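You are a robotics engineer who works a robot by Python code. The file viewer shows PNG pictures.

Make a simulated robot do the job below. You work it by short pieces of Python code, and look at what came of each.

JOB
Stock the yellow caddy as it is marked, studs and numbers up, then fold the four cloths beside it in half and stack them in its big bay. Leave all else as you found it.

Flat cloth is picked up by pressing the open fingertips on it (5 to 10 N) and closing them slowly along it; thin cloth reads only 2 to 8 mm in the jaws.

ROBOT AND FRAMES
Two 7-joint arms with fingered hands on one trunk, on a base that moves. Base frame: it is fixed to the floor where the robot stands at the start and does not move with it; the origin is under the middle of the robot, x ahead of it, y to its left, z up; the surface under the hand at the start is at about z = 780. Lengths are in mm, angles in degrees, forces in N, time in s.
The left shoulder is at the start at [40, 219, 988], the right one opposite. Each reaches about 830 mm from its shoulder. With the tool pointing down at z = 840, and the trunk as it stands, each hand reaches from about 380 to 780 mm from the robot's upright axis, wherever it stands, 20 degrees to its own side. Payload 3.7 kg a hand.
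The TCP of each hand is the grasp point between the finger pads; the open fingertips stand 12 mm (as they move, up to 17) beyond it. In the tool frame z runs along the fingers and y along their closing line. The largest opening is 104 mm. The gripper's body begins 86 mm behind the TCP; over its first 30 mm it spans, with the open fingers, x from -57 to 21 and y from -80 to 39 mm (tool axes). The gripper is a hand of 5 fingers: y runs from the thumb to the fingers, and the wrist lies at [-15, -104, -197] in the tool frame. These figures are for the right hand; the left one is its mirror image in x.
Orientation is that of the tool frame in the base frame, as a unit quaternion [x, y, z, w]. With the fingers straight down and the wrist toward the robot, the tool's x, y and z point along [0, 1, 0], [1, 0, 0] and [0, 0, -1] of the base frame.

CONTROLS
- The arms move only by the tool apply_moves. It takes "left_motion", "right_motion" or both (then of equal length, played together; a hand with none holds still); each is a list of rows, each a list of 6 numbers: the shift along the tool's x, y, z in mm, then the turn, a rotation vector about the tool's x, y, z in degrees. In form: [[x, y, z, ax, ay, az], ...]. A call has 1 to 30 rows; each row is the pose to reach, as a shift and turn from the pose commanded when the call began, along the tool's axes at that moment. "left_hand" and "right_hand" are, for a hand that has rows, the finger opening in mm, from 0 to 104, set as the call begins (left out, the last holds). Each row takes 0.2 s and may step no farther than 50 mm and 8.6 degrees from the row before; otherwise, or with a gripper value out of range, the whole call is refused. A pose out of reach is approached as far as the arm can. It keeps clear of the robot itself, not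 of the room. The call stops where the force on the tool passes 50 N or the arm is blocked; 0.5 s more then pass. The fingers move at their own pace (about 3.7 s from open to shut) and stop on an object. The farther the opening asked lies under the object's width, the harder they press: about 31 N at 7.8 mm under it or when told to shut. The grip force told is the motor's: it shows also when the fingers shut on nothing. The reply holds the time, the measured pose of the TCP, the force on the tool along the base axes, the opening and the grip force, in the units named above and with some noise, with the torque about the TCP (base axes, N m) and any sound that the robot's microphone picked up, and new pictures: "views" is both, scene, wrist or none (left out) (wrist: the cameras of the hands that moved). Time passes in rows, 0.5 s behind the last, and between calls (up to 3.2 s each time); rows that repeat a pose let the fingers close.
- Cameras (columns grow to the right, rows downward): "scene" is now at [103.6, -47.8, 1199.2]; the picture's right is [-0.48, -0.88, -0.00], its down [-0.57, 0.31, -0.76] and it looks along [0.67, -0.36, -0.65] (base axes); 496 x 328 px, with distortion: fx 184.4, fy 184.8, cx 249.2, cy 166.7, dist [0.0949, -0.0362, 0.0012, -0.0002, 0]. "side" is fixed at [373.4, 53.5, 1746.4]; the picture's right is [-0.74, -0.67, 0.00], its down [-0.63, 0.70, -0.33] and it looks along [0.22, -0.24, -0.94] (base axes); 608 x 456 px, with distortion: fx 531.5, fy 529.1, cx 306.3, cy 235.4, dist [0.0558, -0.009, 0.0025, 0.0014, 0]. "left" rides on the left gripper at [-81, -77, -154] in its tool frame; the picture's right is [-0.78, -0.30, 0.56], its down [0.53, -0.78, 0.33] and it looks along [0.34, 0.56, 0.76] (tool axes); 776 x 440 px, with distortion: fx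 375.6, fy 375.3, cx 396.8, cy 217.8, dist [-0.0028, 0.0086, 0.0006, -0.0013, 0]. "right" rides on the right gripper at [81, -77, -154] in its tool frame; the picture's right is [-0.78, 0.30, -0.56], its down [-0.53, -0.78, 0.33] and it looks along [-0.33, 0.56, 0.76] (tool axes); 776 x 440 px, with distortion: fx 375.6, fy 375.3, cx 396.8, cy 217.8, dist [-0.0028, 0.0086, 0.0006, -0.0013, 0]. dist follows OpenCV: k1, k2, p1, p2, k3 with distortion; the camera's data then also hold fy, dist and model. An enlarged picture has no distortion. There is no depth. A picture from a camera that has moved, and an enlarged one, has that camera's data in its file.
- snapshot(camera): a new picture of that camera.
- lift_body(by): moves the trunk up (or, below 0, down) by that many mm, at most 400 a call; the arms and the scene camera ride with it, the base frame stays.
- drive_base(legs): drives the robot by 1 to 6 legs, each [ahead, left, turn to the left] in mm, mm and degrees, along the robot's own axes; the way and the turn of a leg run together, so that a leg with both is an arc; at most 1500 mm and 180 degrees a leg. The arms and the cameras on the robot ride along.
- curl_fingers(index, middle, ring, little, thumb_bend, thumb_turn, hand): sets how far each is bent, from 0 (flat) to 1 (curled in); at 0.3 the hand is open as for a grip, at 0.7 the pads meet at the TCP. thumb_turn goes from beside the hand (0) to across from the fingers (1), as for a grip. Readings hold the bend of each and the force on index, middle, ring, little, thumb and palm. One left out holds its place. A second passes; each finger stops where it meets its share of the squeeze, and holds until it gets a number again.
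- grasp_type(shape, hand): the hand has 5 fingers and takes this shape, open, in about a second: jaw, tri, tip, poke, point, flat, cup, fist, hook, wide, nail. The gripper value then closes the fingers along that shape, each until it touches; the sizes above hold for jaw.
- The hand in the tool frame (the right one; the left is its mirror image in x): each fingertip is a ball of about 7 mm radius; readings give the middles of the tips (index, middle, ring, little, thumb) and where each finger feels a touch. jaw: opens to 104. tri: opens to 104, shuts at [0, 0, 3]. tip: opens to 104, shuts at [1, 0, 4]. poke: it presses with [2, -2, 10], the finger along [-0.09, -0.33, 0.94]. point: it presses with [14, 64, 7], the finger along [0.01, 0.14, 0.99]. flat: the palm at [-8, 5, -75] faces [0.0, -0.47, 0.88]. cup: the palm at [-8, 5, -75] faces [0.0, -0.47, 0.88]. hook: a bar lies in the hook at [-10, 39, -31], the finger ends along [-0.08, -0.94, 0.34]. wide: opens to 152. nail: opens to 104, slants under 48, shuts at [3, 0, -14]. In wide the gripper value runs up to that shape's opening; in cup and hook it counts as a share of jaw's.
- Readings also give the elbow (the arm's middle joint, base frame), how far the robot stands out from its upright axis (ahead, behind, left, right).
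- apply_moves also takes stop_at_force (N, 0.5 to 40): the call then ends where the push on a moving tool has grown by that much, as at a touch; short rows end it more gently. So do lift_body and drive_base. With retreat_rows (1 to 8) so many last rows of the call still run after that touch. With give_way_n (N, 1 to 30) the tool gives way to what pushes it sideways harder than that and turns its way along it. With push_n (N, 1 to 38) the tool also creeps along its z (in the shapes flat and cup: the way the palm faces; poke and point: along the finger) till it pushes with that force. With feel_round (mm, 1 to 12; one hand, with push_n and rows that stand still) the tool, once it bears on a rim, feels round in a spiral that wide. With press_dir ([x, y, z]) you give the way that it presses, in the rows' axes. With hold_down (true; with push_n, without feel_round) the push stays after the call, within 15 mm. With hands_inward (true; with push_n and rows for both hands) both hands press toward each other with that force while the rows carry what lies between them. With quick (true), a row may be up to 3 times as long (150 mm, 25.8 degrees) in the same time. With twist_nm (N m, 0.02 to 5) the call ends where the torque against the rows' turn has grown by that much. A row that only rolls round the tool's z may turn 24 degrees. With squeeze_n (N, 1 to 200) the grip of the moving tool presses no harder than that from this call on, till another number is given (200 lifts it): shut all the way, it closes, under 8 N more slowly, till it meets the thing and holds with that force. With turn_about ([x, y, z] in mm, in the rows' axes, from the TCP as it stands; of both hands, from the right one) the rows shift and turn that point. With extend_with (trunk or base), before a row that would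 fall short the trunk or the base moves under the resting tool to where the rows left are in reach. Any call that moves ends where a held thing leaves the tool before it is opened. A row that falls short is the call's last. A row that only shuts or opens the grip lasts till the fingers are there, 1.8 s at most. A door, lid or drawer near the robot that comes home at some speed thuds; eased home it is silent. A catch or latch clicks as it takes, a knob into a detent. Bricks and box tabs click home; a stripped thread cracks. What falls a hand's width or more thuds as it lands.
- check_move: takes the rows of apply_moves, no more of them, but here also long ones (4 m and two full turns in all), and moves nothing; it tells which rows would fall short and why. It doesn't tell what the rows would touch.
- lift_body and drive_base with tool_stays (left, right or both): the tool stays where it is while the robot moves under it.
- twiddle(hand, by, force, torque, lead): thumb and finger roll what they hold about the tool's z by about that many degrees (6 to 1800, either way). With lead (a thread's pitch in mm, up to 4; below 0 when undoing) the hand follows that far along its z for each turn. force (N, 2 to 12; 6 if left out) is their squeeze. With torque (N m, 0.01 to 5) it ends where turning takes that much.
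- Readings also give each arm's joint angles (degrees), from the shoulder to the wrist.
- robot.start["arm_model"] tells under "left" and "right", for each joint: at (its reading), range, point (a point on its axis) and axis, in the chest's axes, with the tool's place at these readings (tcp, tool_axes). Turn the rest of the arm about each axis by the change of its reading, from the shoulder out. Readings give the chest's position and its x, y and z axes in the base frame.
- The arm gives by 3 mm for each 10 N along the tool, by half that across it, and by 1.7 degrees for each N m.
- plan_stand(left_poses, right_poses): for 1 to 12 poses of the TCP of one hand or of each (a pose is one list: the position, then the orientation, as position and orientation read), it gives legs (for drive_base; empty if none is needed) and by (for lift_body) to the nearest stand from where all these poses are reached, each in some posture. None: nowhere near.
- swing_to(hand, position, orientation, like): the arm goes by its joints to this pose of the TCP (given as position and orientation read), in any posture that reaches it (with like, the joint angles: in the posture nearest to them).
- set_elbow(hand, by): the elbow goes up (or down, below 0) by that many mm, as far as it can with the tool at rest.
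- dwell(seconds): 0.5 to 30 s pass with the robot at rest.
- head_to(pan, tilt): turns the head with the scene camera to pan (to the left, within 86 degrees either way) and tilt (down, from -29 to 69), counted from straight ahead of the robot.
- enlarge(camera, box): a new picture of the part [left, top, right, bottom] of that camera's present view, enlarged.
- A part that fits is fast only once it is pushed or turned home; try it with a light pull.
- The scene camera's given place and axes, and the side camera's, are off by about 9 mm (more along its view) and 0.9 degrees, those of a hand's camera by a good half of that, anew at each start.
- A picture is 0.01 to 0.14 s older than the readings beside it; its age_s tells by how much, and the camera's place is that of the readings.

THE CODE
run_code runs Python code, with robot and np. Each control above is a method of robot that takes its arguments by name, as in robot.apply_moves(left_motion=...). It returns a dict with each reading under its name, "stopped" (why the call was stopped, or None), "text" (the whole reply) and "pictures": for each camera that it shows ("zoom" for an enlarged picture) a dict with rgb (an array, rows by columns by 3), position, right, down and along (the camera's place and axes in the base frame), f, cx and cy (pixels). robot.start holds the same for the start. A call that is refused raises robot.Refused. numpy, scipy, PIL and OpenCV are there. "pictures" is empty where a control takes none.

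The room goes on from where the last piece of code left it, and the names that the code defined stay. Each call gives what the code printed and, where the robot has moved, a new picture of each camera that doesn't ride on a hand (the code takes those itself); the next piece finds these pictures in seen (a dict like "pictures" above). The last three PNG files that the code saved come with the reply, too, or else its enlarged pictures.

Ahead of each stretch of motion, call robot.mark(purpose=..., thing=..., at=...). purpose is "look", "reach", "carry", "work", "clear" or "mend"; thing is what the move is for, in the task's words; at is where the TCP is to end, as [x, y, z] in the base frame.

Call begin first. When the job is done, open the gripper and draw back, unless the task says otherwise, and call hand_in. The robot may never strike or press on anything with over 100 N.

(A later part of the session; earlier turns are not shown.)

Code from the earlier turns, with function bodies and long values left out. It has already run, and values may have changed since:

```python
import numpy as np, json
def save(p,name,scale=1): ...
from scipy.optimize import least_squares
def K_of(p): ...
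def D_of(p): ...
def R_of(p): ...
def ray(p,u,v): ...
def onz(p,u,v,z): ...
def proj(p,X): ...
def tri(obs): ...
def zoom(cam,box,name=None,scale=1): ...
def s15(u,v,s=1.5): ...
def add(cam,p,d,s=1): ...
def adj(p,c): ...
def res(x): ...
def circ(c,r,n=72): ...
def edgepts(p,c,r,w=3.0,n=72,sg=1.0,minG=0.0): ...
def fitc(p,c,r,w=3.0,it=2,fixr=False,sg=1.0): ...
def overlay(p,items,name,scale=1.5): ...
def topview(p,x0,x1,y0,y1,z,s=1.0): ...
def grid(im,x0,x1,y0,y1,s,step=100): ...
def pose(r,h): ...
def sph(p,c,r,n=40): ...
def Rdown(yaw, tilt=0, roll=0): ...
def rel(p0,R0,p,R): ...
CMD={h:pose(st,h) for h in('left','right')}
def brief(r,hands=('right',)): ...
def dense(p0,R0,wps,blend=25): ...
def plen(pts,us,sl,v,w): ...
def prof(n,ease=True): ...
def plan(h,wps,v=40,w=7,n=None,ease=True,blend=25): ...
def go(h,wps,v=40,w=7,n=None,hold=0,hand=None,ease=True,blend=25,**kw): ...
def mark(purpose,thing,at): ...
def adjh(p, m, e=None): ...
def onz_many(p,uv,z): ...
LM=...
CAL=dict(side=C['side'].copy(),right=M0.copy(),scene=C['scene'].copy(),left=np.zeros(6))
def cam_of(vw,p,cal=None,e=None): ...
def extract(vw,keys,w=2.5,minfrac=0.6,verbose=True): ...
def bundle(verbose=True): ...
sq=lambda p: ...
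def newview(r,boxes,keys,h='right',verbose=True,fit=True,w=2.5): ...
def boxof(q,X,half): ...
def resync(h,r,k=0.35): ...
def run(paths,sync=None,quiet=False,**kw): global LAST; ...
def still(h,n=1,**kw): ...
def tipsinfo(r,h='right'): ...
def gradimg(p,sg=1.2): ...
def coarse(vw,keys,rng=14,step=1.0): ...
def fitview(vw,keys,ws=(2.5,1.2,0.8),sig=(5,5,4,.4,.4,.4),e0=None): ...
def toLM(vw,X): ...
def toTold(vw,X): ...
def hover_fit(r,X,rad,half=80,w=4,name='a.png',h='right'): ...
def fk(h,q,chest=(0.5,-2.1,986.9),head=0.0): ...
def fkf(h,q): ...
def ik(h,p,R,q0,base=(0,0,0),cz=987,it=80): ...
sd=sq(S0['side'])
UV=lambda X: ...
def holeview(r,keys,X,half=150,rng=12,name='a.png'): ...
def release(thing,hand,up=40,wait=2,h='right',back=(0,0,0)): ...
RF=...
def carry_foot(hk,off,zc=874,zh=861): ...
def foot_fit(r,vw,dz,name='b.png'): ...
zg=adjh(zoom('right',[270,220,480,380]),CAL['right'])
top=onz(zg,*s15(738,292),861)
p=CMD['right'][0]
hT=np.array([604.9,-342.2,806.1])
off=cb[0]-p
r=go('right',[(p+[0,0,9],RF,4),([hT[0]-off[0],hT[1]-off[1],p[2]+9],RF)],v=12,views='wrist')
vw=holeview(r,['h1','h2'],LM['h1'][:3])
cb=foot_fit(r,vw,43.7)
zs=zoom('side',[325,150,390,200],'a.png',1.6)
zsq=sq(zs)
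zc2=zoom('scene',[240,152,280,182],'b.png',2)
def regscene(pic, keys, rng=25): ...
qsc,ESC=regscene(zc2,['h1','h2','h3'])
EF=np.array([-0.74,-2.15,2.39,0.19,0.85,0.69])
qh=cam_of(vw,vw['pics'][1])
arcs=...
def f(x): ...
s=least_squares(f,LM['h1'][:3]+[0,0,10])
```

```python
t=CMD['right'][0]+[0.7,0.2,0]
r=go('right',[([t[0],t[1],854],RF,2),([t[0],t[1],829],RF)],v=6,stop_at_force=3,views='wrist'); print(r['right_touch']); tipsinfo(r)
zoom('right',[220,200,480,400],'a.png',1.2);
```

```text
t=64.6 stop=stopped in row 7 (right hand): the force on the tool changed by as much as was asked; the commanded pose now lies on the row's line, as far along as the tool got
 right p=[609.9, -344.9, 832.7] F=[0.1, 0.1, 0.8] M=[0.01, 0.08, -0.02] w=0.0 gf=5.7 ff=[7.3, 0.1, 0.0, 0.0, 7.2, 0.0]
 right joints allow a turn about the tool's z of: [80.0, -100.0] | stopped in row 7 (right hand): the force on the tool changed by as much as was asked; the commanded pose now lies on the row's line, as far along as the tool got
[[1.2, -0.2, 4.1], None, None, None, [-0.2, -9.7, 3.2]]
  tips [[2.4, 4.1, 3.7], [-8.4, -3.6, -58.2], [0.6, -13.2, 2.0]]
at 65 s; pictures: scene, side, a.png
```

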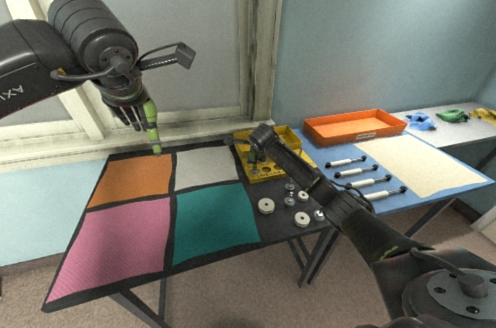

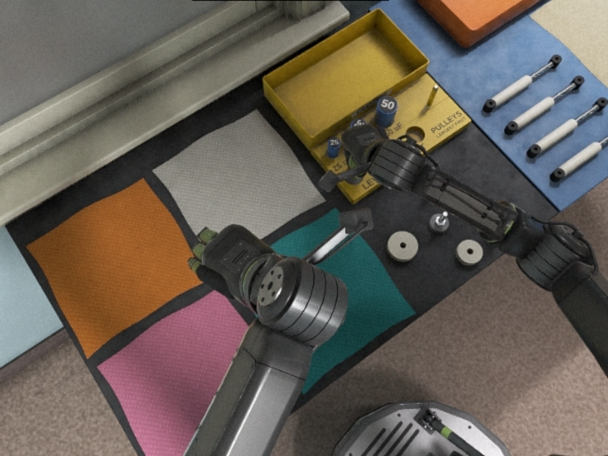

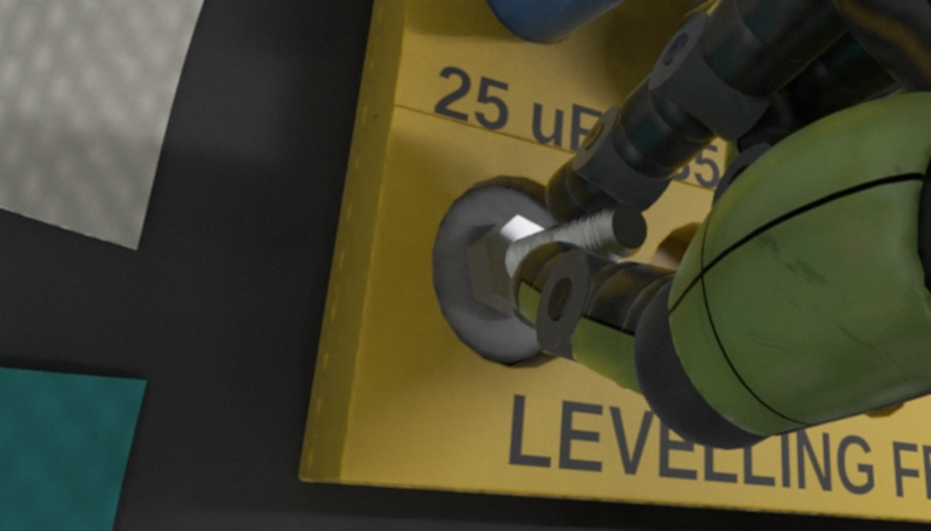

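```python
r=release('levelling foot',28,up=40,wait=3)
def to_foot(k,off=(1.5,1.3),via=True):
    c=LM[k][:3]+[off[0],off[1],0]; t=c-RF.apply([0.6,-4,0]); mark('reach','levelling foot',[t[0],t[1],830])
    p=CMD['right'][0]; d=p[:2]-t[:2]; d=d/np.linalg.norm(d)*20
    r=go('right',[([t[0]+d[0],t[1]+d[1],874],RF,15),([t[0],t[1],862],RF)],views='wrist'); print(r['right_joint angles'])
    q=adjh(r['pictures']['right'],CAL['right']); zz=zoom('right',boxof(q,c-[0,0,15],85)); z=adjh(zz,CAL['right'])
    overlay(z,[circ(c,4,24),circ([c[0],c[1],795],18)],'a.png',1.5); return r,z
r,z=to_foot('fB')
```

```text
t=67.3 stop=None
 right p=[610.1, -344.6, 872.5] F=[0.0, 0.4, -0.2] M=[-0.05, -0.02, -0.03] w=28.4 gf=0.1 ff=[0.0, 0.0, 0.0, 0.0, 0.0, 0.0]
 right joints allow a turn about the tool's z of: [90.0, -100.0]
t=69.0 stop=None
 right p=[479.7, -428.0, 862.2] F=[0.1, -0.1, 0.0] M=[0.02, 0.03, 0.0] w=28.4 gf=0.0 ff=[0.0, 0.0, 0.1, 0.1, 0.1, 0.0]
 right joints allow a turn about the tool's z of: [40.0, -200.0]
[20.8, 56.1, -9.6, 110.0, 34.3, -88.9, 48.1]
at 69 s; pictures: scene, side, a.png
```

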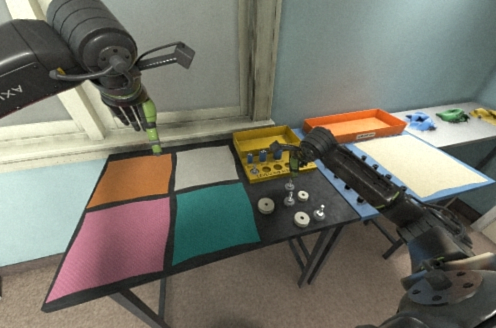

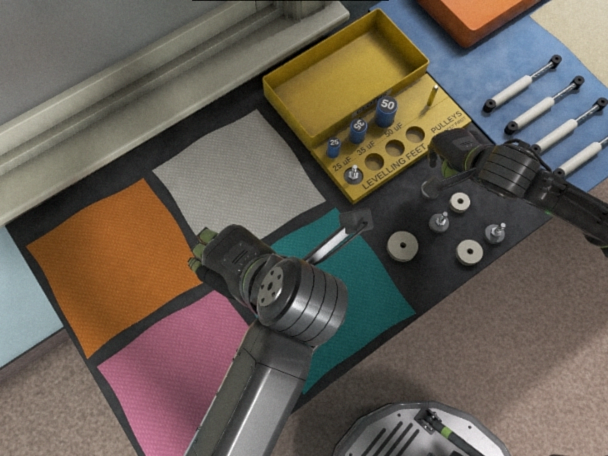

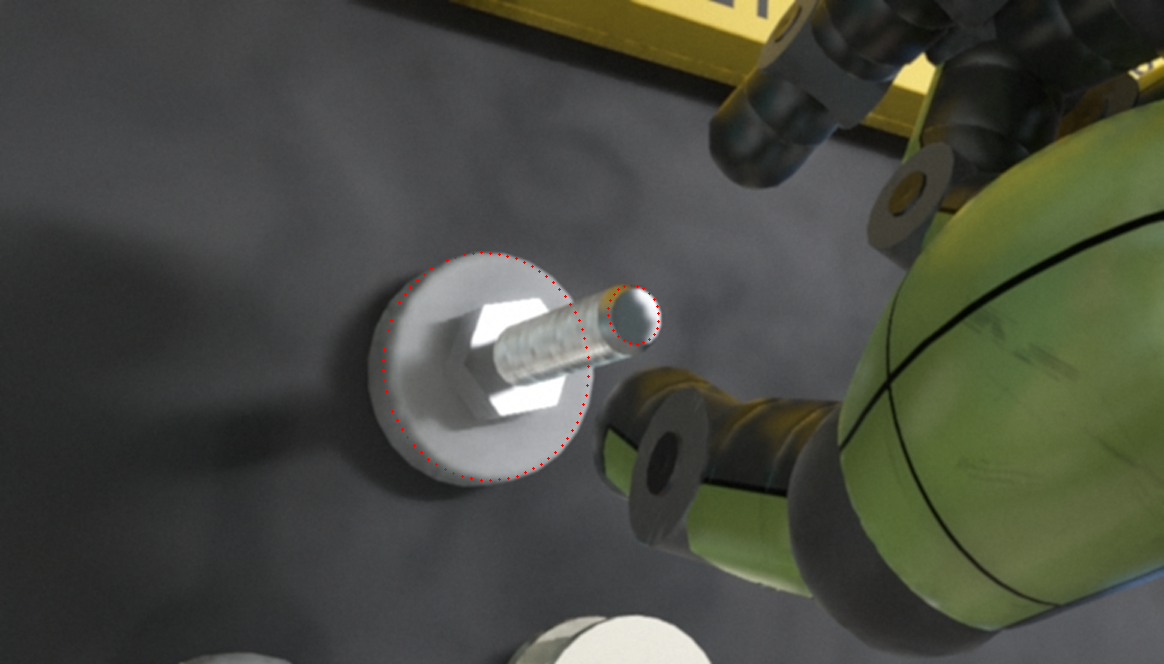

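```python
def pinch_foot(c):
    t=c-RF.apply([0.6,-4,0])
    r=go('right',[([t[0],t[1],830],RF)],v=20,quiet=True)
    r=still('right',1,right_hand=0,squeeze_n=10); tipsinfo(r); print(r['right_touch'])
    zg=adjh(zoom('right',[270,220,480,380]),CAL['right'])
    cb=fitc(zg,[c[0],c[1],788],18.1,w=4,fixr=True); print('base',cb[:3],c)
    overlay(zg,[circ(cb[0],18.1),circ(cb[0]+[0,0,7],18.1,36),circ(cb[0]+[0,0,52.7],4,24)],'c.png',1.2)
    return r,cb[0]-CMD['right'][0]
def rimfit(views,X0,rad,ws=(2.5,1.5)):
    # lower rim of a held round thing, from the arcs that face each camera
    X0=np.array(X0,float); X=X0.copy()
    for w in ws:
        arcs=[]
        for q in views:
            E=edgepts(q,X,rad,w=w,n=72); d=q['position'][:2]-X[:2]; d/=np.linalg.norm(d)
            uv=[e[0] for e in E if (e[1][:2]-X[:2])@d>0.25*rad]
            if len(uv)>5: arcs.append((q,np.array(uv)))
        f=lambda x:np.concatenate([np.linalg.norm(onz_many(q,uv,x[2])[0][:,:2]-x[:2],axis=1)-rad for q,uv in arcs]+[[(x[2]-X0[2])*0.4]])
        s=least_squares(f,X,loss='cauchy',f_scale=0.3); X=s.x
    return X,float((np.abs(s.fun)<0.5).mean())
def over_hole(hk,off,keys,hoff=(2.9,1.3)):
    r=carry_foot(hk,np.array(hoff)-off[:2],zc=874,zh=858); print(r['right_touch'])
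    q=adjh(r['pictures']['right'],CAL['right']); p1=pose(r,'right')[0]
    vw=dict(cam='right',pics=[zoom('right',boxof(q,LM[hk][:3],150)),zoom('right',boxof(q,p1-[0,0,30],85))],e=EF.copy(),r=r)
    print(coarse(vw,keys,rng=5)); fitview(vw,keys,sig=(2,2,.6,.1,.1,.1),e0=EF,ws=(1.5,1,0.8))
    qh=cam_of(vw,vw['pics'][1]); sc_=adj(robot.snapshot(camera='scene')['pictures']['scene'],ESC)
    zc2=zoom('scene',boxof(sc_,LM[hk][:3],14)); qs_=adj(zc2,ESC); zs=sq(zoom('side',boxof(sd,LM[hk][:3],25)))
    X0=toLM(vw,p1+off); X1,f1=rimfit([qh],X0,18.1); print('expected',X0-LM[hk][:3],'hand',X1-LM[hk][:3],f1)
    overlay(qh,[circ(X1,18.1),circ(LM[hk][:3],19.2),circ(X1+[0,0,52.7],4,24)],'t1.png',1.3)
    overlay(qs_,[circ(X1,18.1)]+[circ(LM[k][:3],19.2) for k in('h2','h3','h4')],'t2.png',1.3); overlay(zs,[circ(X1,18.1),circ(LM[hk][:3],19.2)],'t3.png',1.0)
    return r,vw,X1
c=onz(z,*s15(635,316),840.7)
r,off=pinch_foot(c)
if min(r['right_finger forces'][0],r['right_finger forces'][4])>3: r,vw,X1=over_hole('h2',off,['h1','h2','h3'])
```

```text
t=71.9 stop=None
 right p=[480.7, -427.8, 829.3] F=[0.0, 0.0, 0.1] M=[0.01, 0.0, 0.0] w=5.3 gf=10.1 ff=[8.0, 0.0, 0.1, 0.0, 8.2, 0.0]
 right joints allow a turn about the tool's z of: [50.0, -200.0]
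  tips [[1.4, 8.2, 4.5], [-8.3, -4.4, -51.7], [-0.1, -9.8, 2.7]]
[[-0.6, 4.3, 3.8], None, None, None, [-1.3, -3.8, 3.3]]
base (array([ 478.3 , -427.22,  788.  ]), 18.1, np.float64(0.6727272727272727)) [ 477.38 -425.72  840.7 ]
t=73.9 stop=None
 right p=[596.9, -393.2, 858.7] F=[0.1, 0.1, -0.4] M=[-0.01, 0.01, -0.02] w=5.3 gf=10.5 ff=[8.7, 0.0, 0.1, 0.0, 8.8, 0.0]
 right joints allow a turn about the tool's z of: [90.0, -100.0]
  tips [[1.4, 8.2, 4.5], [-8.2, -2.0, -57.5], [0.1, -8.8, 3.0]]
[[0.1, 4.0, 4.2], None, None, None, [-1.3, -4.2, 2.6]]
(np.float32(3.1802702), np.float64(0.0), np.float64(-1.0))
view e [-0.13 -1.2   2.12  0.24  0.83  0.43] {'h1': 106, 'h2': 79, 'h3': 60}
expected [ 0.59  0.84 10.99] hand [ 0.57  1.45 11.56] 0.9666666666666667
at 74 s; pictures: scene, side, t1.png, t2.png, t3.png
```

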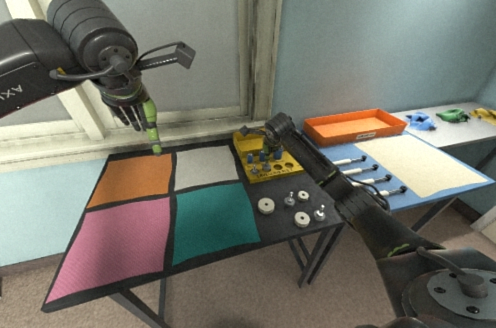

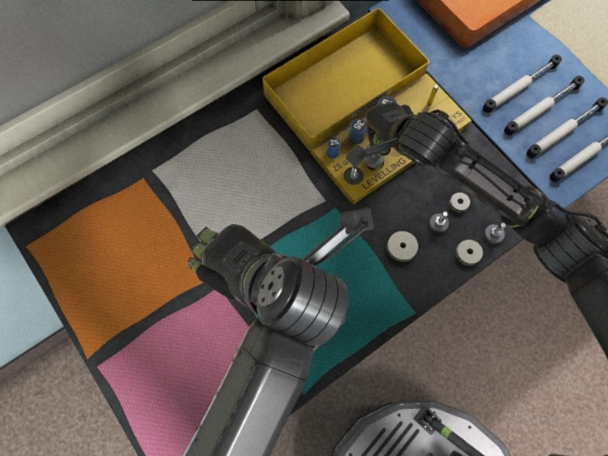

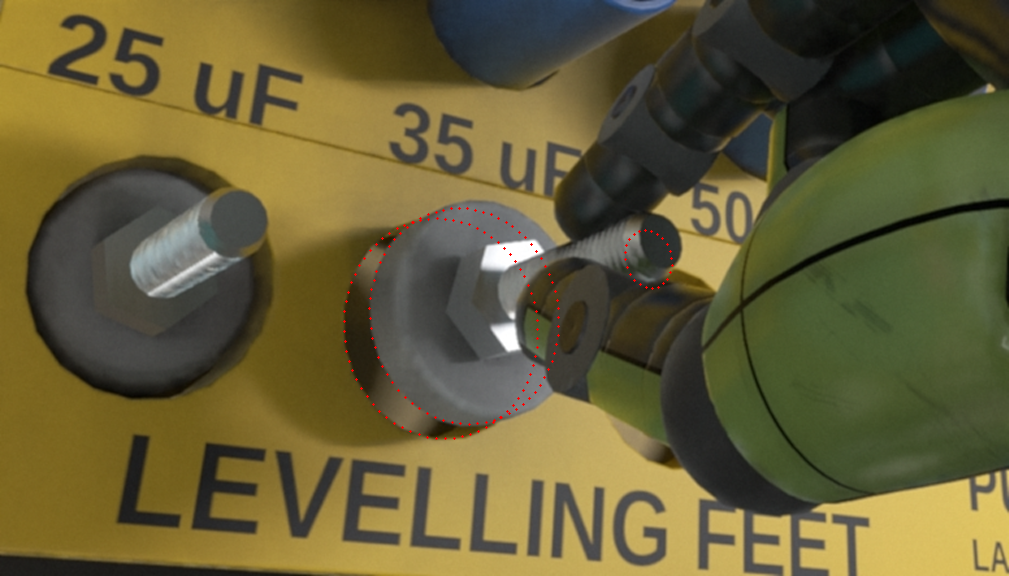

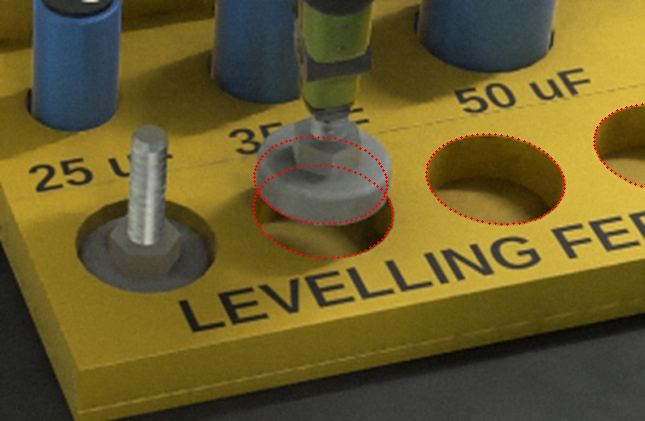

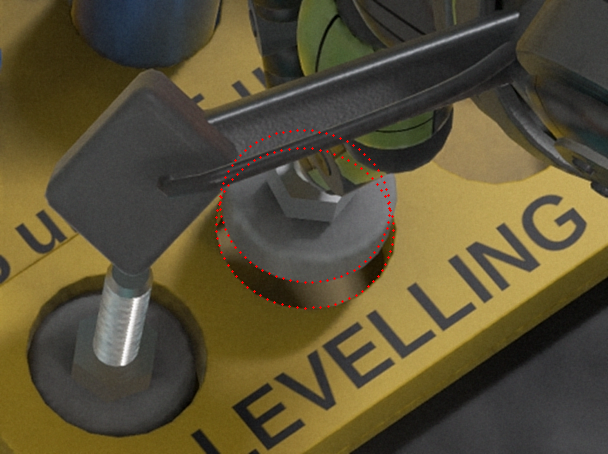

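```python
def seat_foot(d):
    t=CMD['right'][0]-[d[0],d[1],0]
    r=go('right',[([t[0],t[1],853],RF,2),([t[0],t[1],828],RF)],v=6,stop_at_force=3); return r
r=seat_foot((0.4,1.0))
if r['right_position'][2]<837:
    r=release('levelling foot',28,up=40,wait=3)
    r,z=to_foot('fC')
```

```text
t=75.9 stop=stopped in row 7 (right hand): the force on the tool changed by as much as was asked; the commanded pose now lies on the row's line, as far along as the tool got
 right p=[596.4, -394.6, 834.3] F=[0.1, 0.4, 0.4] M=[-0.02, 0.03, -0.02] w=5.9 gf=9.8 ff=[8.7, 0.0, 0.0, 0.0, 8.7, 0.0]
 right joints allow a turn about the tool's z of: [90.0, -100.0] | stopped in row 7 (right hand): the force on the tool changed by as much as was asked; the commanded pose now lies on the row's line, as far along as the tool got
t=78.5 stop=None
 right p=[596.7, -394.4, 873.6] F=[0.1, 0.2, 0.1] M=[-0.02, 0.02, -0.02] w=30.0 gf=0.1 ff=[0.1, 0.0, 0.1, 0.0, 0.0, 0.1]
 right joints allow a turn about the tool's z of: [90.0, -100.0]
t=80.4 stop=None
 right p=[425.7, -384.4, 863.2] F=[0.3, 0.4, 0.3] M=[-0.04, 0.06, -0.04] w=29.7 gf=0.0 ff=[0.0, 0.0, 0.0, 0.1, 0.0, 0.1]
 right joints allow a turn about the tool's z of: [30.0, -230.0]
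[11.4, 56.5, -4.8, 125.3, 33.0, -95.7, 55.8]
at 80 s; pictures: scene, side, a.png
```

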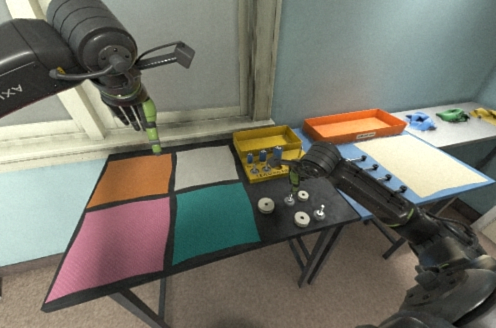

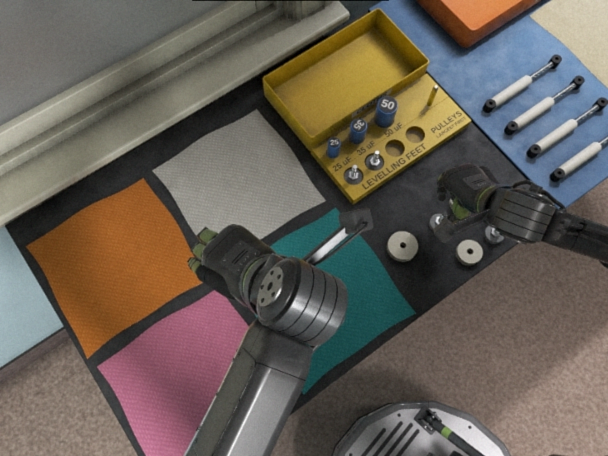

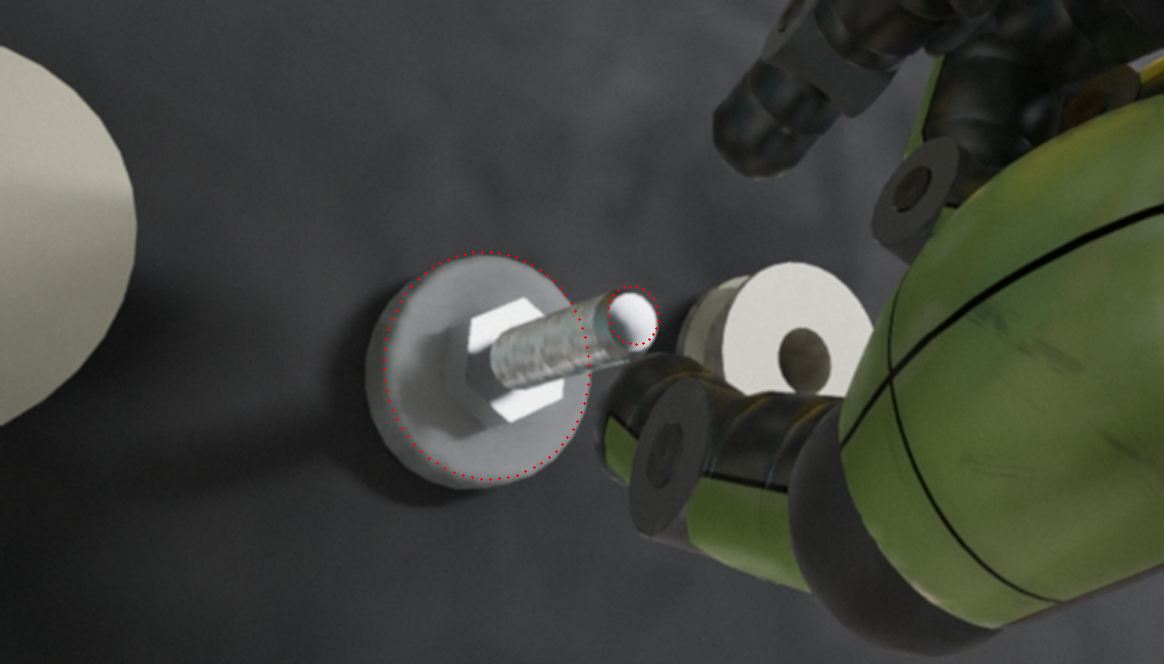

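```python
def pinch_foot(c,yo=-2):
    t=c-RF.apply([0.3,yo,0])
    r=go('right',[([t[0],t[1],830],RF)],v=20,quiet=True)
    r=still('right',1,right_hand=0,squeeze_n=10); tipsinfo(r); print(r['right_touch'])
    zg=adjh(zoom('right',[270,220,480,380]),CAL['right'])
    cb=fitc(zg,[c[0],c[1],788],18.1,w=4,fixr=True); print('base',cb[:3],c)
    return r,cb[0]-CMD['right'][0]
c=onz(z,*s15(632,320),840.7)
r,off=pinch_foot(c)
if min(r['right_finger forces'][0],r['right_finger forces'][4])>3: r,vw,X1=over_hole('h3',off,['h1','h2','h3'],hoff=(2.6,0.5))
```

```text
t=83.5 stop=None
 right p=[423.2, -382.8, 829.3] F=[0.1, 0.2, -0.1] M=[-0.03, 0.01, -0.02] w=5.3 gf=10.3 ff=[9.6, 0.0, 0.1, 0.0, 9.6, 0.1]
 right joints allow a turn about the tool's z of: [30.0, -230.0]
  tips [[0.9, 6.5, 3.8], [-8.8, -4.0, -53.6], [-0.3, -12.9, 2.4]]
[[1.1, 3.0, 4.4], None, None, None, [-0.3, -7.3, 1.3]]
base (array([ 420.71, -380.  ,  788.  ]), 18.1, np.float64(0.75)) [ 421.81 -381.59  840.7 ]
t=85.9 stop=None
 right p=[586.3, -447.3, 858.3] F=[0.1, 0.3, -0.1] M=[-0.03, 0.04, -0.03] w=4.6 gf=10.2 ff=[9.6, 0.1, 0.0, 0.1, 9.4, 0.0]
 right joints allow a turn about the tool's z of: [90.0, -90.0]
  tips [[0.9, 6.5, 3.8], [-8.7, -1.8, -58.3], [0.1, -11.8, 2.7]]
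[[1.2, 2.3, 3.6], None, None, None, [-0.2, -7.5, 2.2]]
(np.float32(3.5964267), np.float64(-1.0), np.float64(-2.0))
view e [ 0.13 -0.17  2.08  0.13  0.85  0.32] {'h1': 57, 'h2': 101, 'h3': 83}
expected [ 0.44 -0.05 10.74] hand [ 0.66  0.59 10.94] 0.9666666666666667
at 86 s; pictures: scene, side, t1.png, t2.png, t3.png
```

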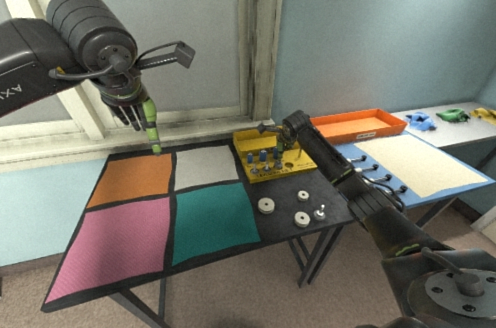

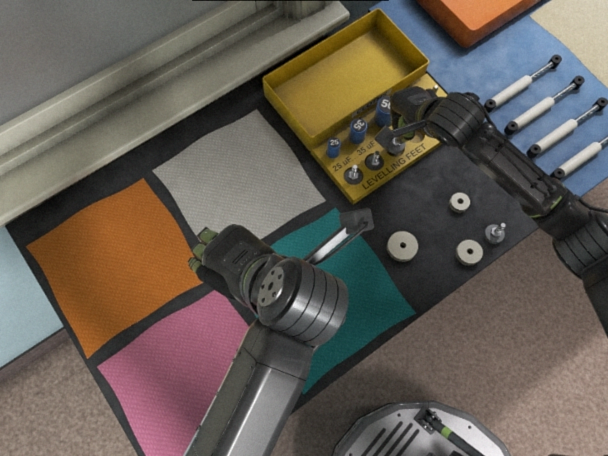

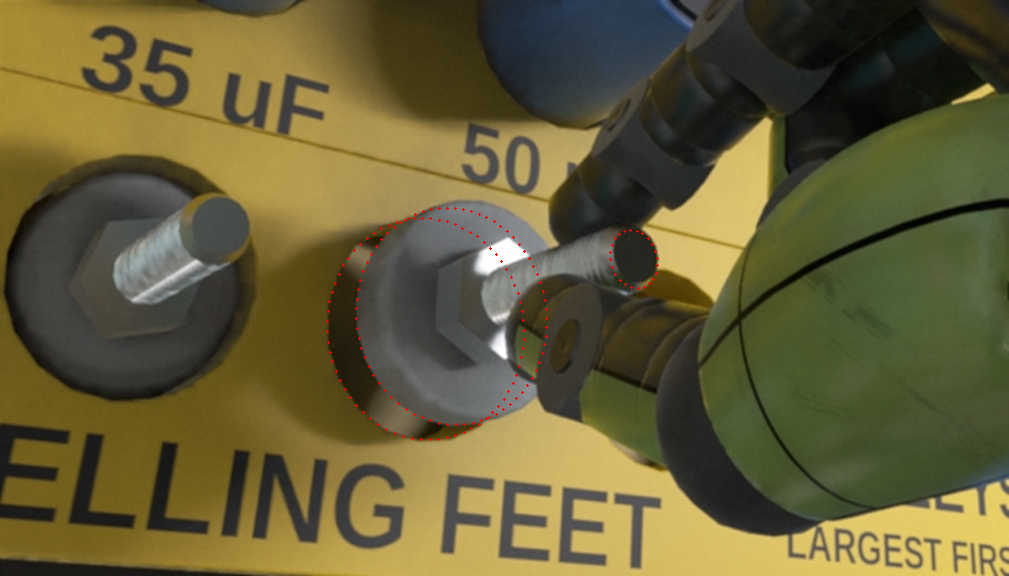

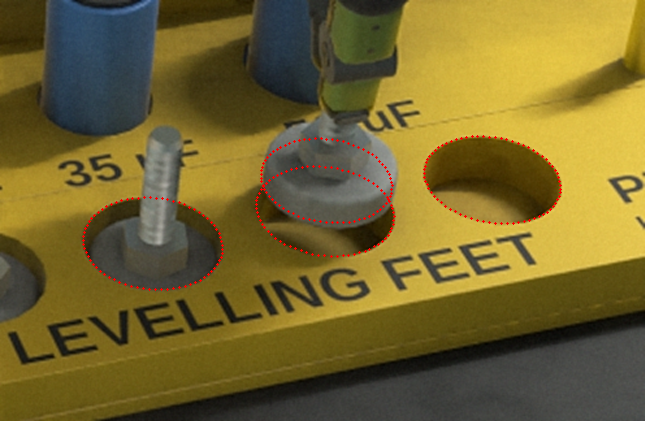

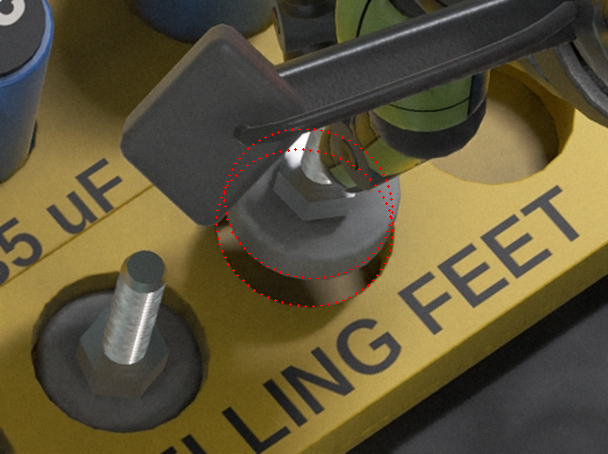

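```python
r=seat_foot((0.5,0.3))
if r['right_position'][2]<837:
    r=release('levelling foot',26,up=40,wait=3)
    print(ik('right',[334,-436,830],RF,r['right_joint angles'],cz=1117)[:3])
    r,z=to_foot('fD',off=(0.5,1.2))
```

```text
t=87.9 stop=stopped in row 7 (right hand): the force on the tool changed by as much as was asked; the commanded pose now lies on the row's line, as far along as the tool got
 right p=[586.5, -447.3, 835.1] F=[0.0, 0.3, 0.3] M=[-0.01, 0.0, -0.01] w=4.3 gf=9.8 ff=[9.5, 0.0, 0.0, 0.0, 9.5, 0.0]
 right joints allow a turn about the tool's z of: [90.0, -90.0] | stopped in row 7 (right hand): the force on the tool changed by as much as was asked; the commanded pose now lies on the row's line, as far along as the tool got
t=90.6 stop=None
 right p=[586.0, -447.2, 874.9] F=[-0.2, -0.2, 0.1] M=[0.04, -0.01, 0.01] w=25.1 gf=0.1 ff=[0.0, 0.1, 0.1, 0.1, 0.0, 0.1]
 right joints allow a turn about the tool's z of: [90.0, -90.0]
(array([-29.71,  53.08,  29.53, 132.87,  34.82, -82.01,  47.78]), np.float64(2.723912684462234e-13), np.float64(11.13309222586824))
t=92.7 stop=None
 right p=[334.4, -436.4, 861.8] F=[0.2, 0.3, -0.2] M=[-0.03, 0.02, -0.02] w=25.1 gf=0.0 ff=[0.0, 0.1, 0.0, 0.0, 0.0, 0.0]
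 right joints allow a turn about the tool's z of: [50.0, -120.0]
[-23.2, 51.5, 32.8, 135.5, 38.3, -91.0, 43.9]
at 93 s; pictures: scene, side, a.png
```

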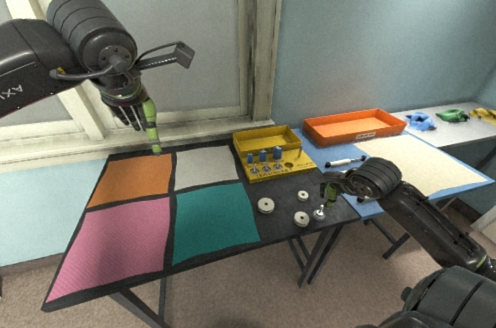

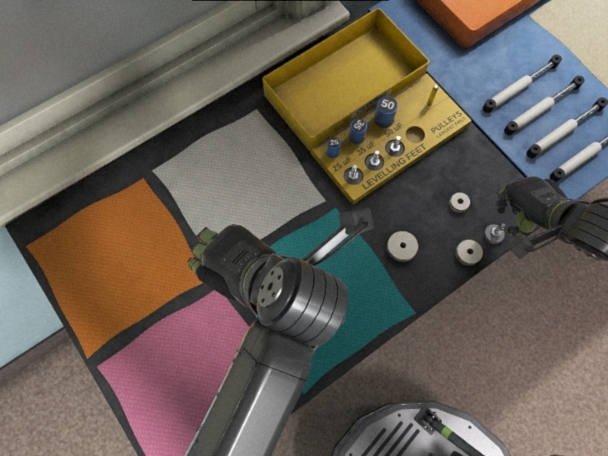

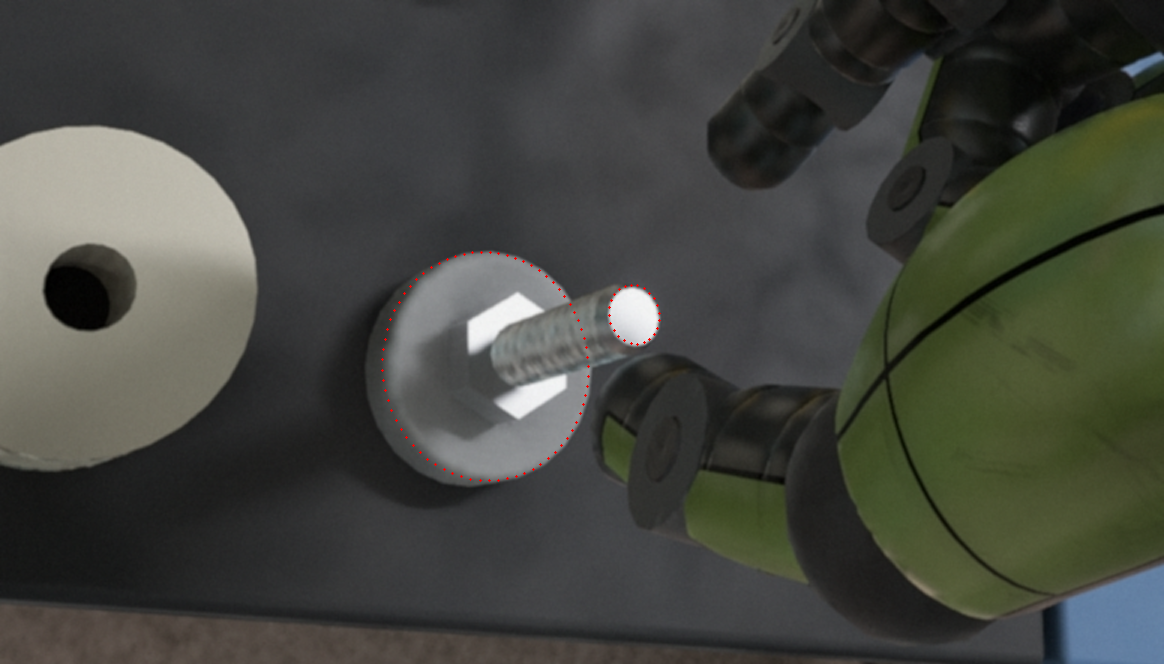

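```python
c=onz(z,*s15(633,316),840.7)
r,off=pinch_foot(c)
if min(r['right_finger forces'][0],r['right_finger forces'][4])>3: r,vw,X1=over_hole('h4',off,['h2','h3','h4'],hoff=(2.4,0.1))
```

```text
t=95.5 stop=None
 right p=[333.2, -435.5, 829.7] F=[-0.1, 0.3, 0.2] M=[-0.03, -0.01, -0.02] w=4.0 gf=9.6 ff=[9.1, 0.0, 0.0, 0.0, 9.1, 0.0]
 right joints allow a turn about the tool's z of: [40.0, -110.0]
  tips [[0.8, 8.0, 3.6], [-7.3, -2.7, -51.5], [0.3, -9.5, 3.5]]
[[0.2, 2.5, 4.3], None, None, None, [-2.1, -5.4, 2.0]]
base (array([ 330.67, -434.03,  788.  ]), 18.1, np.float64(0.6440677966101694)) [ 331.38 -433.65  840.7 ]
t=98.4 stop=None
 right p=[575.1, -496.1, 858.2] F=[0.0, 0.2, -0.6] M=[-0.02, -0.01, -0.01] w=4.0 gf=10.1 ff=[9.6, 0.0, 0.1, 0.0, 9.0, 0.1]
 right joints allow a turn about the tool's z of: [90.0, -80.0]
  tips [[0.8, 8.0, 3.6], [-8.0, -2.0, -58.4], [0.7, -9.8, 3.5]]
[[-0.3, 3.8, 4.3], None, None, None, [-1.3, -5.1, 2.9]]
(np.float32(3.6315336), np.float64(0.0), np.float64(-2.0))
view e [-0.01  0.29  2.16  0.19  0.85  0.21] {'h2': 58, 'h3': 110, 'h4': 82}
expected [-0.53  0.73 10.25] hand [-0.03  0.9  10.41] 0.8928571428571429
at 98 s; pictures: scene, side, t1.png, t2.png, t3.png
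```

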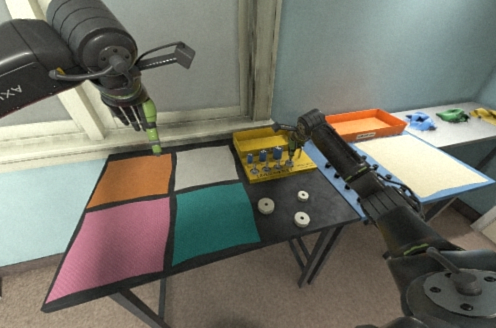

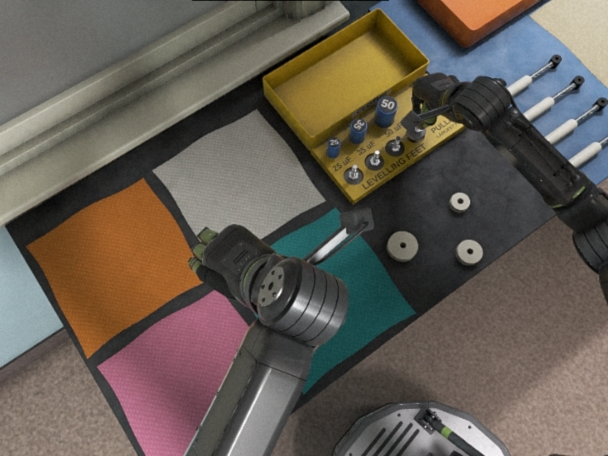

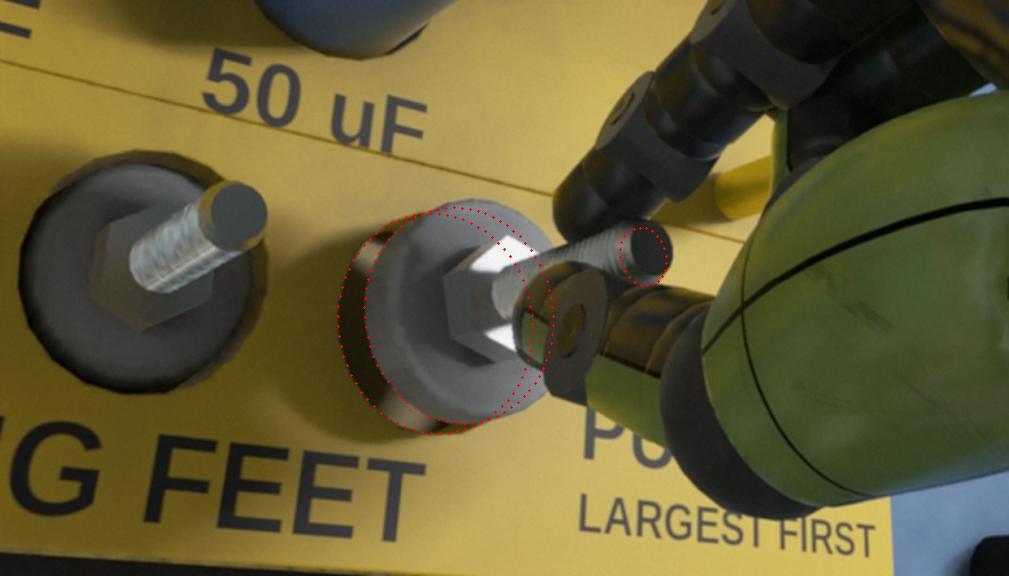

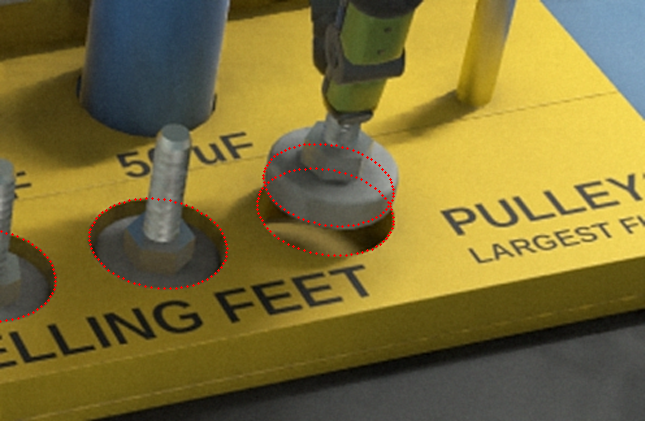

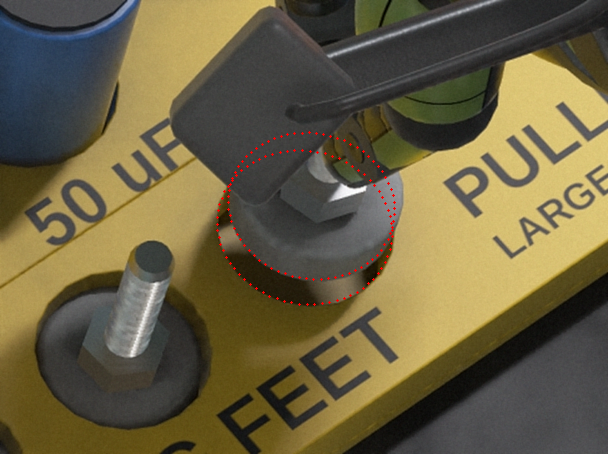

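```python
r=seat_foot((-0.2,0.5))
if r['right_position'][2]<837:
    r=release('levelling foot',26,up=48,wait=3)
    for k,zz_,y in(('pL',797,-30),('pM',797,-30),('pM',797,-15),('pS',797,-30)): print(k,y,ik('right',[*LM[k][:2],zz_],Rdown(y),r['right_joint angles'],cz=1117)[:3])
    print(ik('right',[596,-569,885],Rdown(-55),r['right_joint angles'],cz=1117)[:3])
    c=LM['pL'][:3]+[1,2,0]; mark('reach','largest pulley',[c[0],c[1],798])
    r=robot.grasp_type(shape='tri',hand='right')
    r=go('right',[([c[0]+25,c[1]-30,872],RF,30),([c[0],c[1],828],RF)],hand=76,views='wrist'); tipsinfo(r)
    cL,rr=hover_fit(r,c,27.8,half=95)
```

```text
t=100.3 stop=stopped in row 7 (right hand): the force on the tool changed by as much as was asked; the commanded pose now lies on the row's line, as far along as the tool got
 right p=[576.0, -495.9, 835.4] F=[-0.1, 0.7, 1.2] M=[-0.02, 0.04, -0.03] w=4.3 gf=9.6 ff=[9.3, 0.0, 0.0, 0.0, 9.6, 0.0]
 right joints allow a turn about the tool's z of: [90.0, -80.0] | stopped in row 7 (right hand): the force on the tool changed by as much as was asked; the commanded pose now lies on the row's line, as far along as the tool got
t=103.0 stop=None
 right p=[575.8, -496.5, 883.6] F=[0.1, 0.1, 0.1] M=[-0.01, 0.02, -0.02] w=26.4 gf=0.0 ff=[0.0, 0.0, 0.0, 0.0, 0.0, 0.1]
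 right joints allow a turn about the tool's z of: [90.0, -80.0]
pL -30 (array([ 29.22,  55.79, -42.54, 121.8 ,  24.39, -90.95,  77.03]), np.float64(1.487054582113574e-13), np.float64(22.20157011460779))
pM -30 (array([-22.44,  69.45,   1.74, 135.75,  25.7 , -78.26,  75.64]), np.float64(6.038063204916933e-11), np.float64(8.24748391367018))
pM -15 (array([-28.28,  56.8 ,  15.69, 134.14,  32.06, -72.03,  46.04]), np.float64(3.118783292813064e-13), np.float64(9.855525925420125))
pS -30 (array([ -5.63,  69.24,  -4.77, 115.86,  34.97, -70.  ,  61.59]), np.float64(2.023454977724627e-13), np.float64(28.142144839943356))
(array([ 58.56,  45.69, -27.93,  55.68,  22.83, -79.87,  45.68]), np.float64(2.450048238800847e-13), np.float64(35.126026780311335))
t=106.2 stop=None
 right p=[442.8, -296.4, 827.2] F=[-0.1, 0.3, -0.1] M=[-0.03, -0.01, -0.02] w=75.2 gf=0.1 ff=[0.0, 0.0, 0.1, 0.0, 0.0, 0.0]
 right joints allow a turn about the tool's z of: [20.0, -240.0]
  tips [[9.5, 44.9, 4.1], [-9.3, 45.1, 4.1], [0.1, -45.8, 2.4]]
fit [ 443.09 -295.64  801.99] 27.25 0.93
at 106 s; pictures: scene, side, a.png
```

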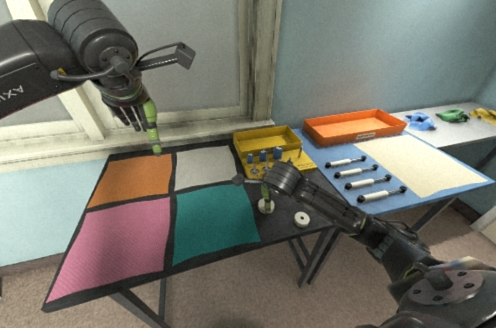

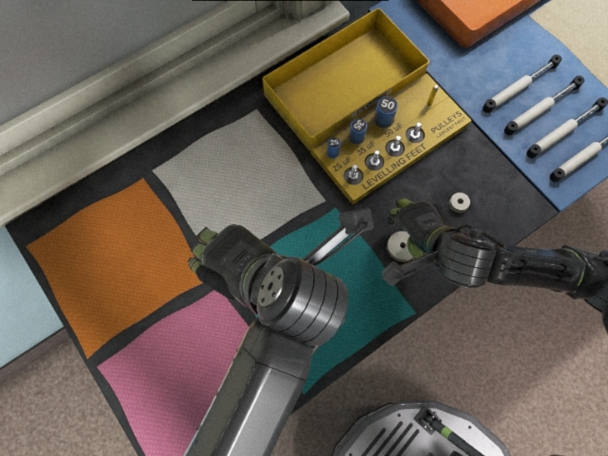

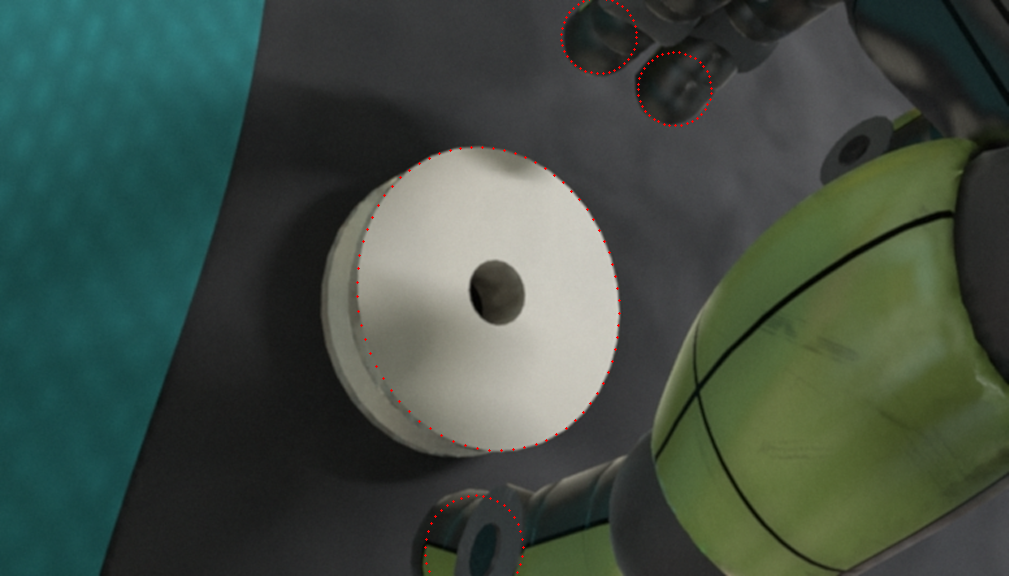

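```python
def sizefix(r,c,rr,rtrue,h='right'):
    o=adjh(r['pictures'][h],CAL[h])['position']; return o+(np.array(c)-o)*rtrue/rr
c=sizefix(r,cL,rr,27.75); print(c)
r=go('right',[([c[0],c[1],796.5],RF)],v=8,stop_at_force=3)
r=still('right',1,right_hand=0,squeeze_n=12); tipsinfo(r); print(r['right_touch'])
zg=adjh(zoom('right',[250,200,500,390]),CAL['right'])
ct=fitc(zg,c,27.75,w=3); cb=fitc(zg,ct[0],5.8,w=2); print(ct[:3],cb[:3])
overlay(zg,[circ(ct[0],ct[1]),circ(cb[0],cb[1]),circ(ct[0]-[0,0,16],27.75)],'a.png',1.4)
```

```text
[ 443.62 -297.63  798.73]
t=107.9 stop=None
 right p=[444.2, -298.6, 797.2] F=[0.1, 0.2, 0.1] M=[-0.01, 0.03, -0.02] w=75.2 gf=0.2 ff=[0.0, 0.0, 0.0, 0.1, 0.1, 0.0]
 right joints allow a turn about the tool's z of: [30.0, -240.0]
t=109.6 stop=None
 right p=[444.2, -298.6, 797.3] F=[0.1, 0.2, 0.8] M=[-0.02, 0.02, -0.02] w=48.2 gf=12.5 ff=[5.5, 5.3, 0.0, 0.0, 10.8, 0.1]
 right joints allow a turn about the tool's z of: [30.0, -240.0]
  tips [[8.4, 30.5, 4.4], [-8.6, 31.8, 4.2], [0.8, -32.2, 3.3]]
[[5.6, 27.0, 4.1], [-9.3, 26.8, 4.1], None, None, [-0.2, -26.9, 3.2]]
(array([ 444.12, -298.82,  798.73]), np.float64(27.81040359950168), np.float64(0.6666666666666666)) (array([ 444.01, -298.83,  798.73]), np.float64(5.997494231564323), np.float64(1.0))
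at 110 s; pictures: scene, side, a.png
```

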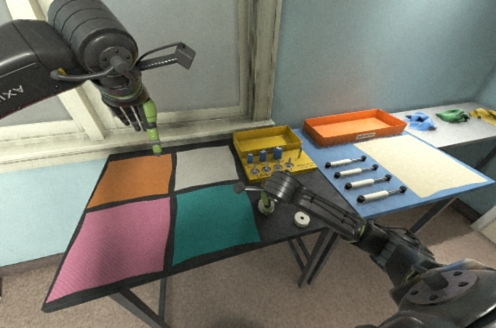

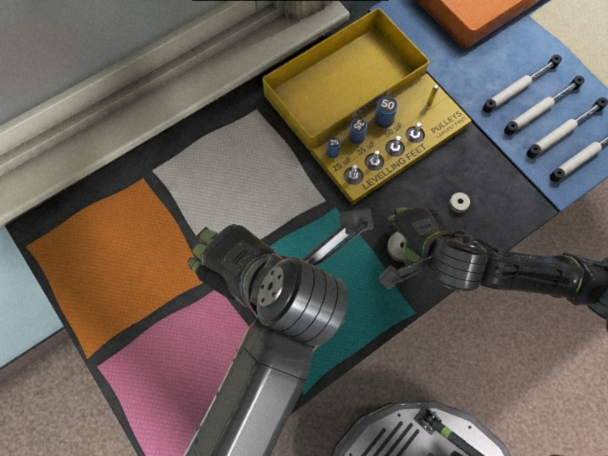

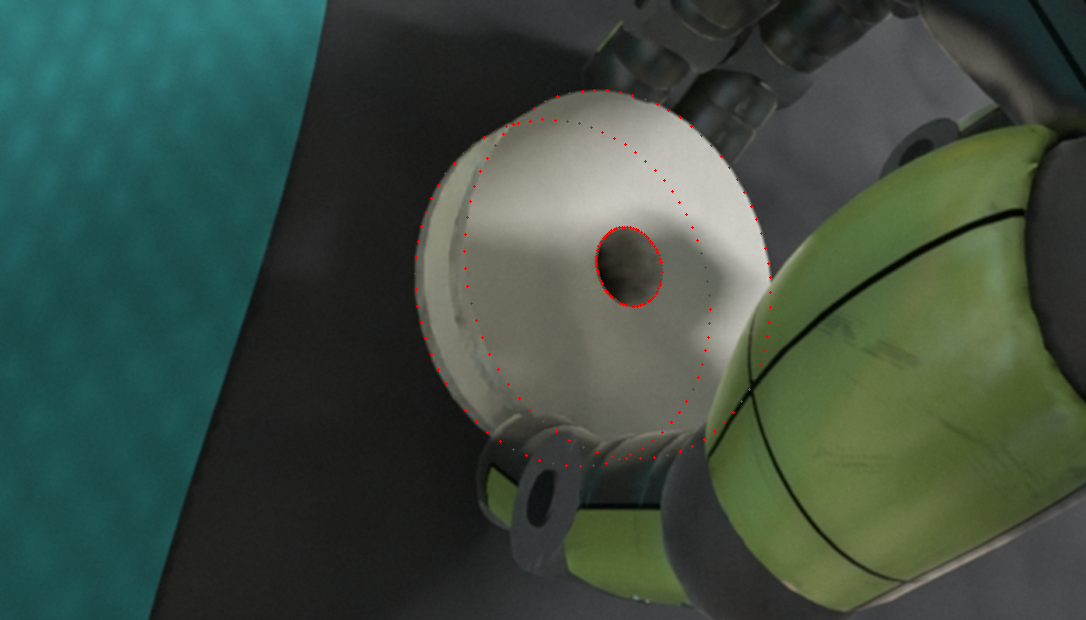

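```python
PEG=np.array([594.05,-568.8,865.0])
zs=sq(zoom('side',boxof(sd,PEG-[0,0,25],25))); sc_=adj(robot.snapshot(camera='scene')['pictures']['scene'],ESC); zq=adj(zoom('scene',boxof(sc_,PEG-[0,15*-1,30],16)),ESC)
ft=fitc(zs,PEG,2.8,w=1.5); print(ft[:3])
it=[circ(PEG,2.8,24),circ(PEG-[0,0,5],4.3,24),circ([PEG[0],PEG[1],807.8],4.3,24),circ(LM['h4'][:3],19.2)]
overlay(zs,it,'a.png',1.6); overlay(zq,it,'b.png',2)
```

```text
(array([ 593.81, -569.48,  865.  ]), np.float64(2.9938648982835403), np.float64(1.0))
at 110 s; pictures: a.png, b.png
```

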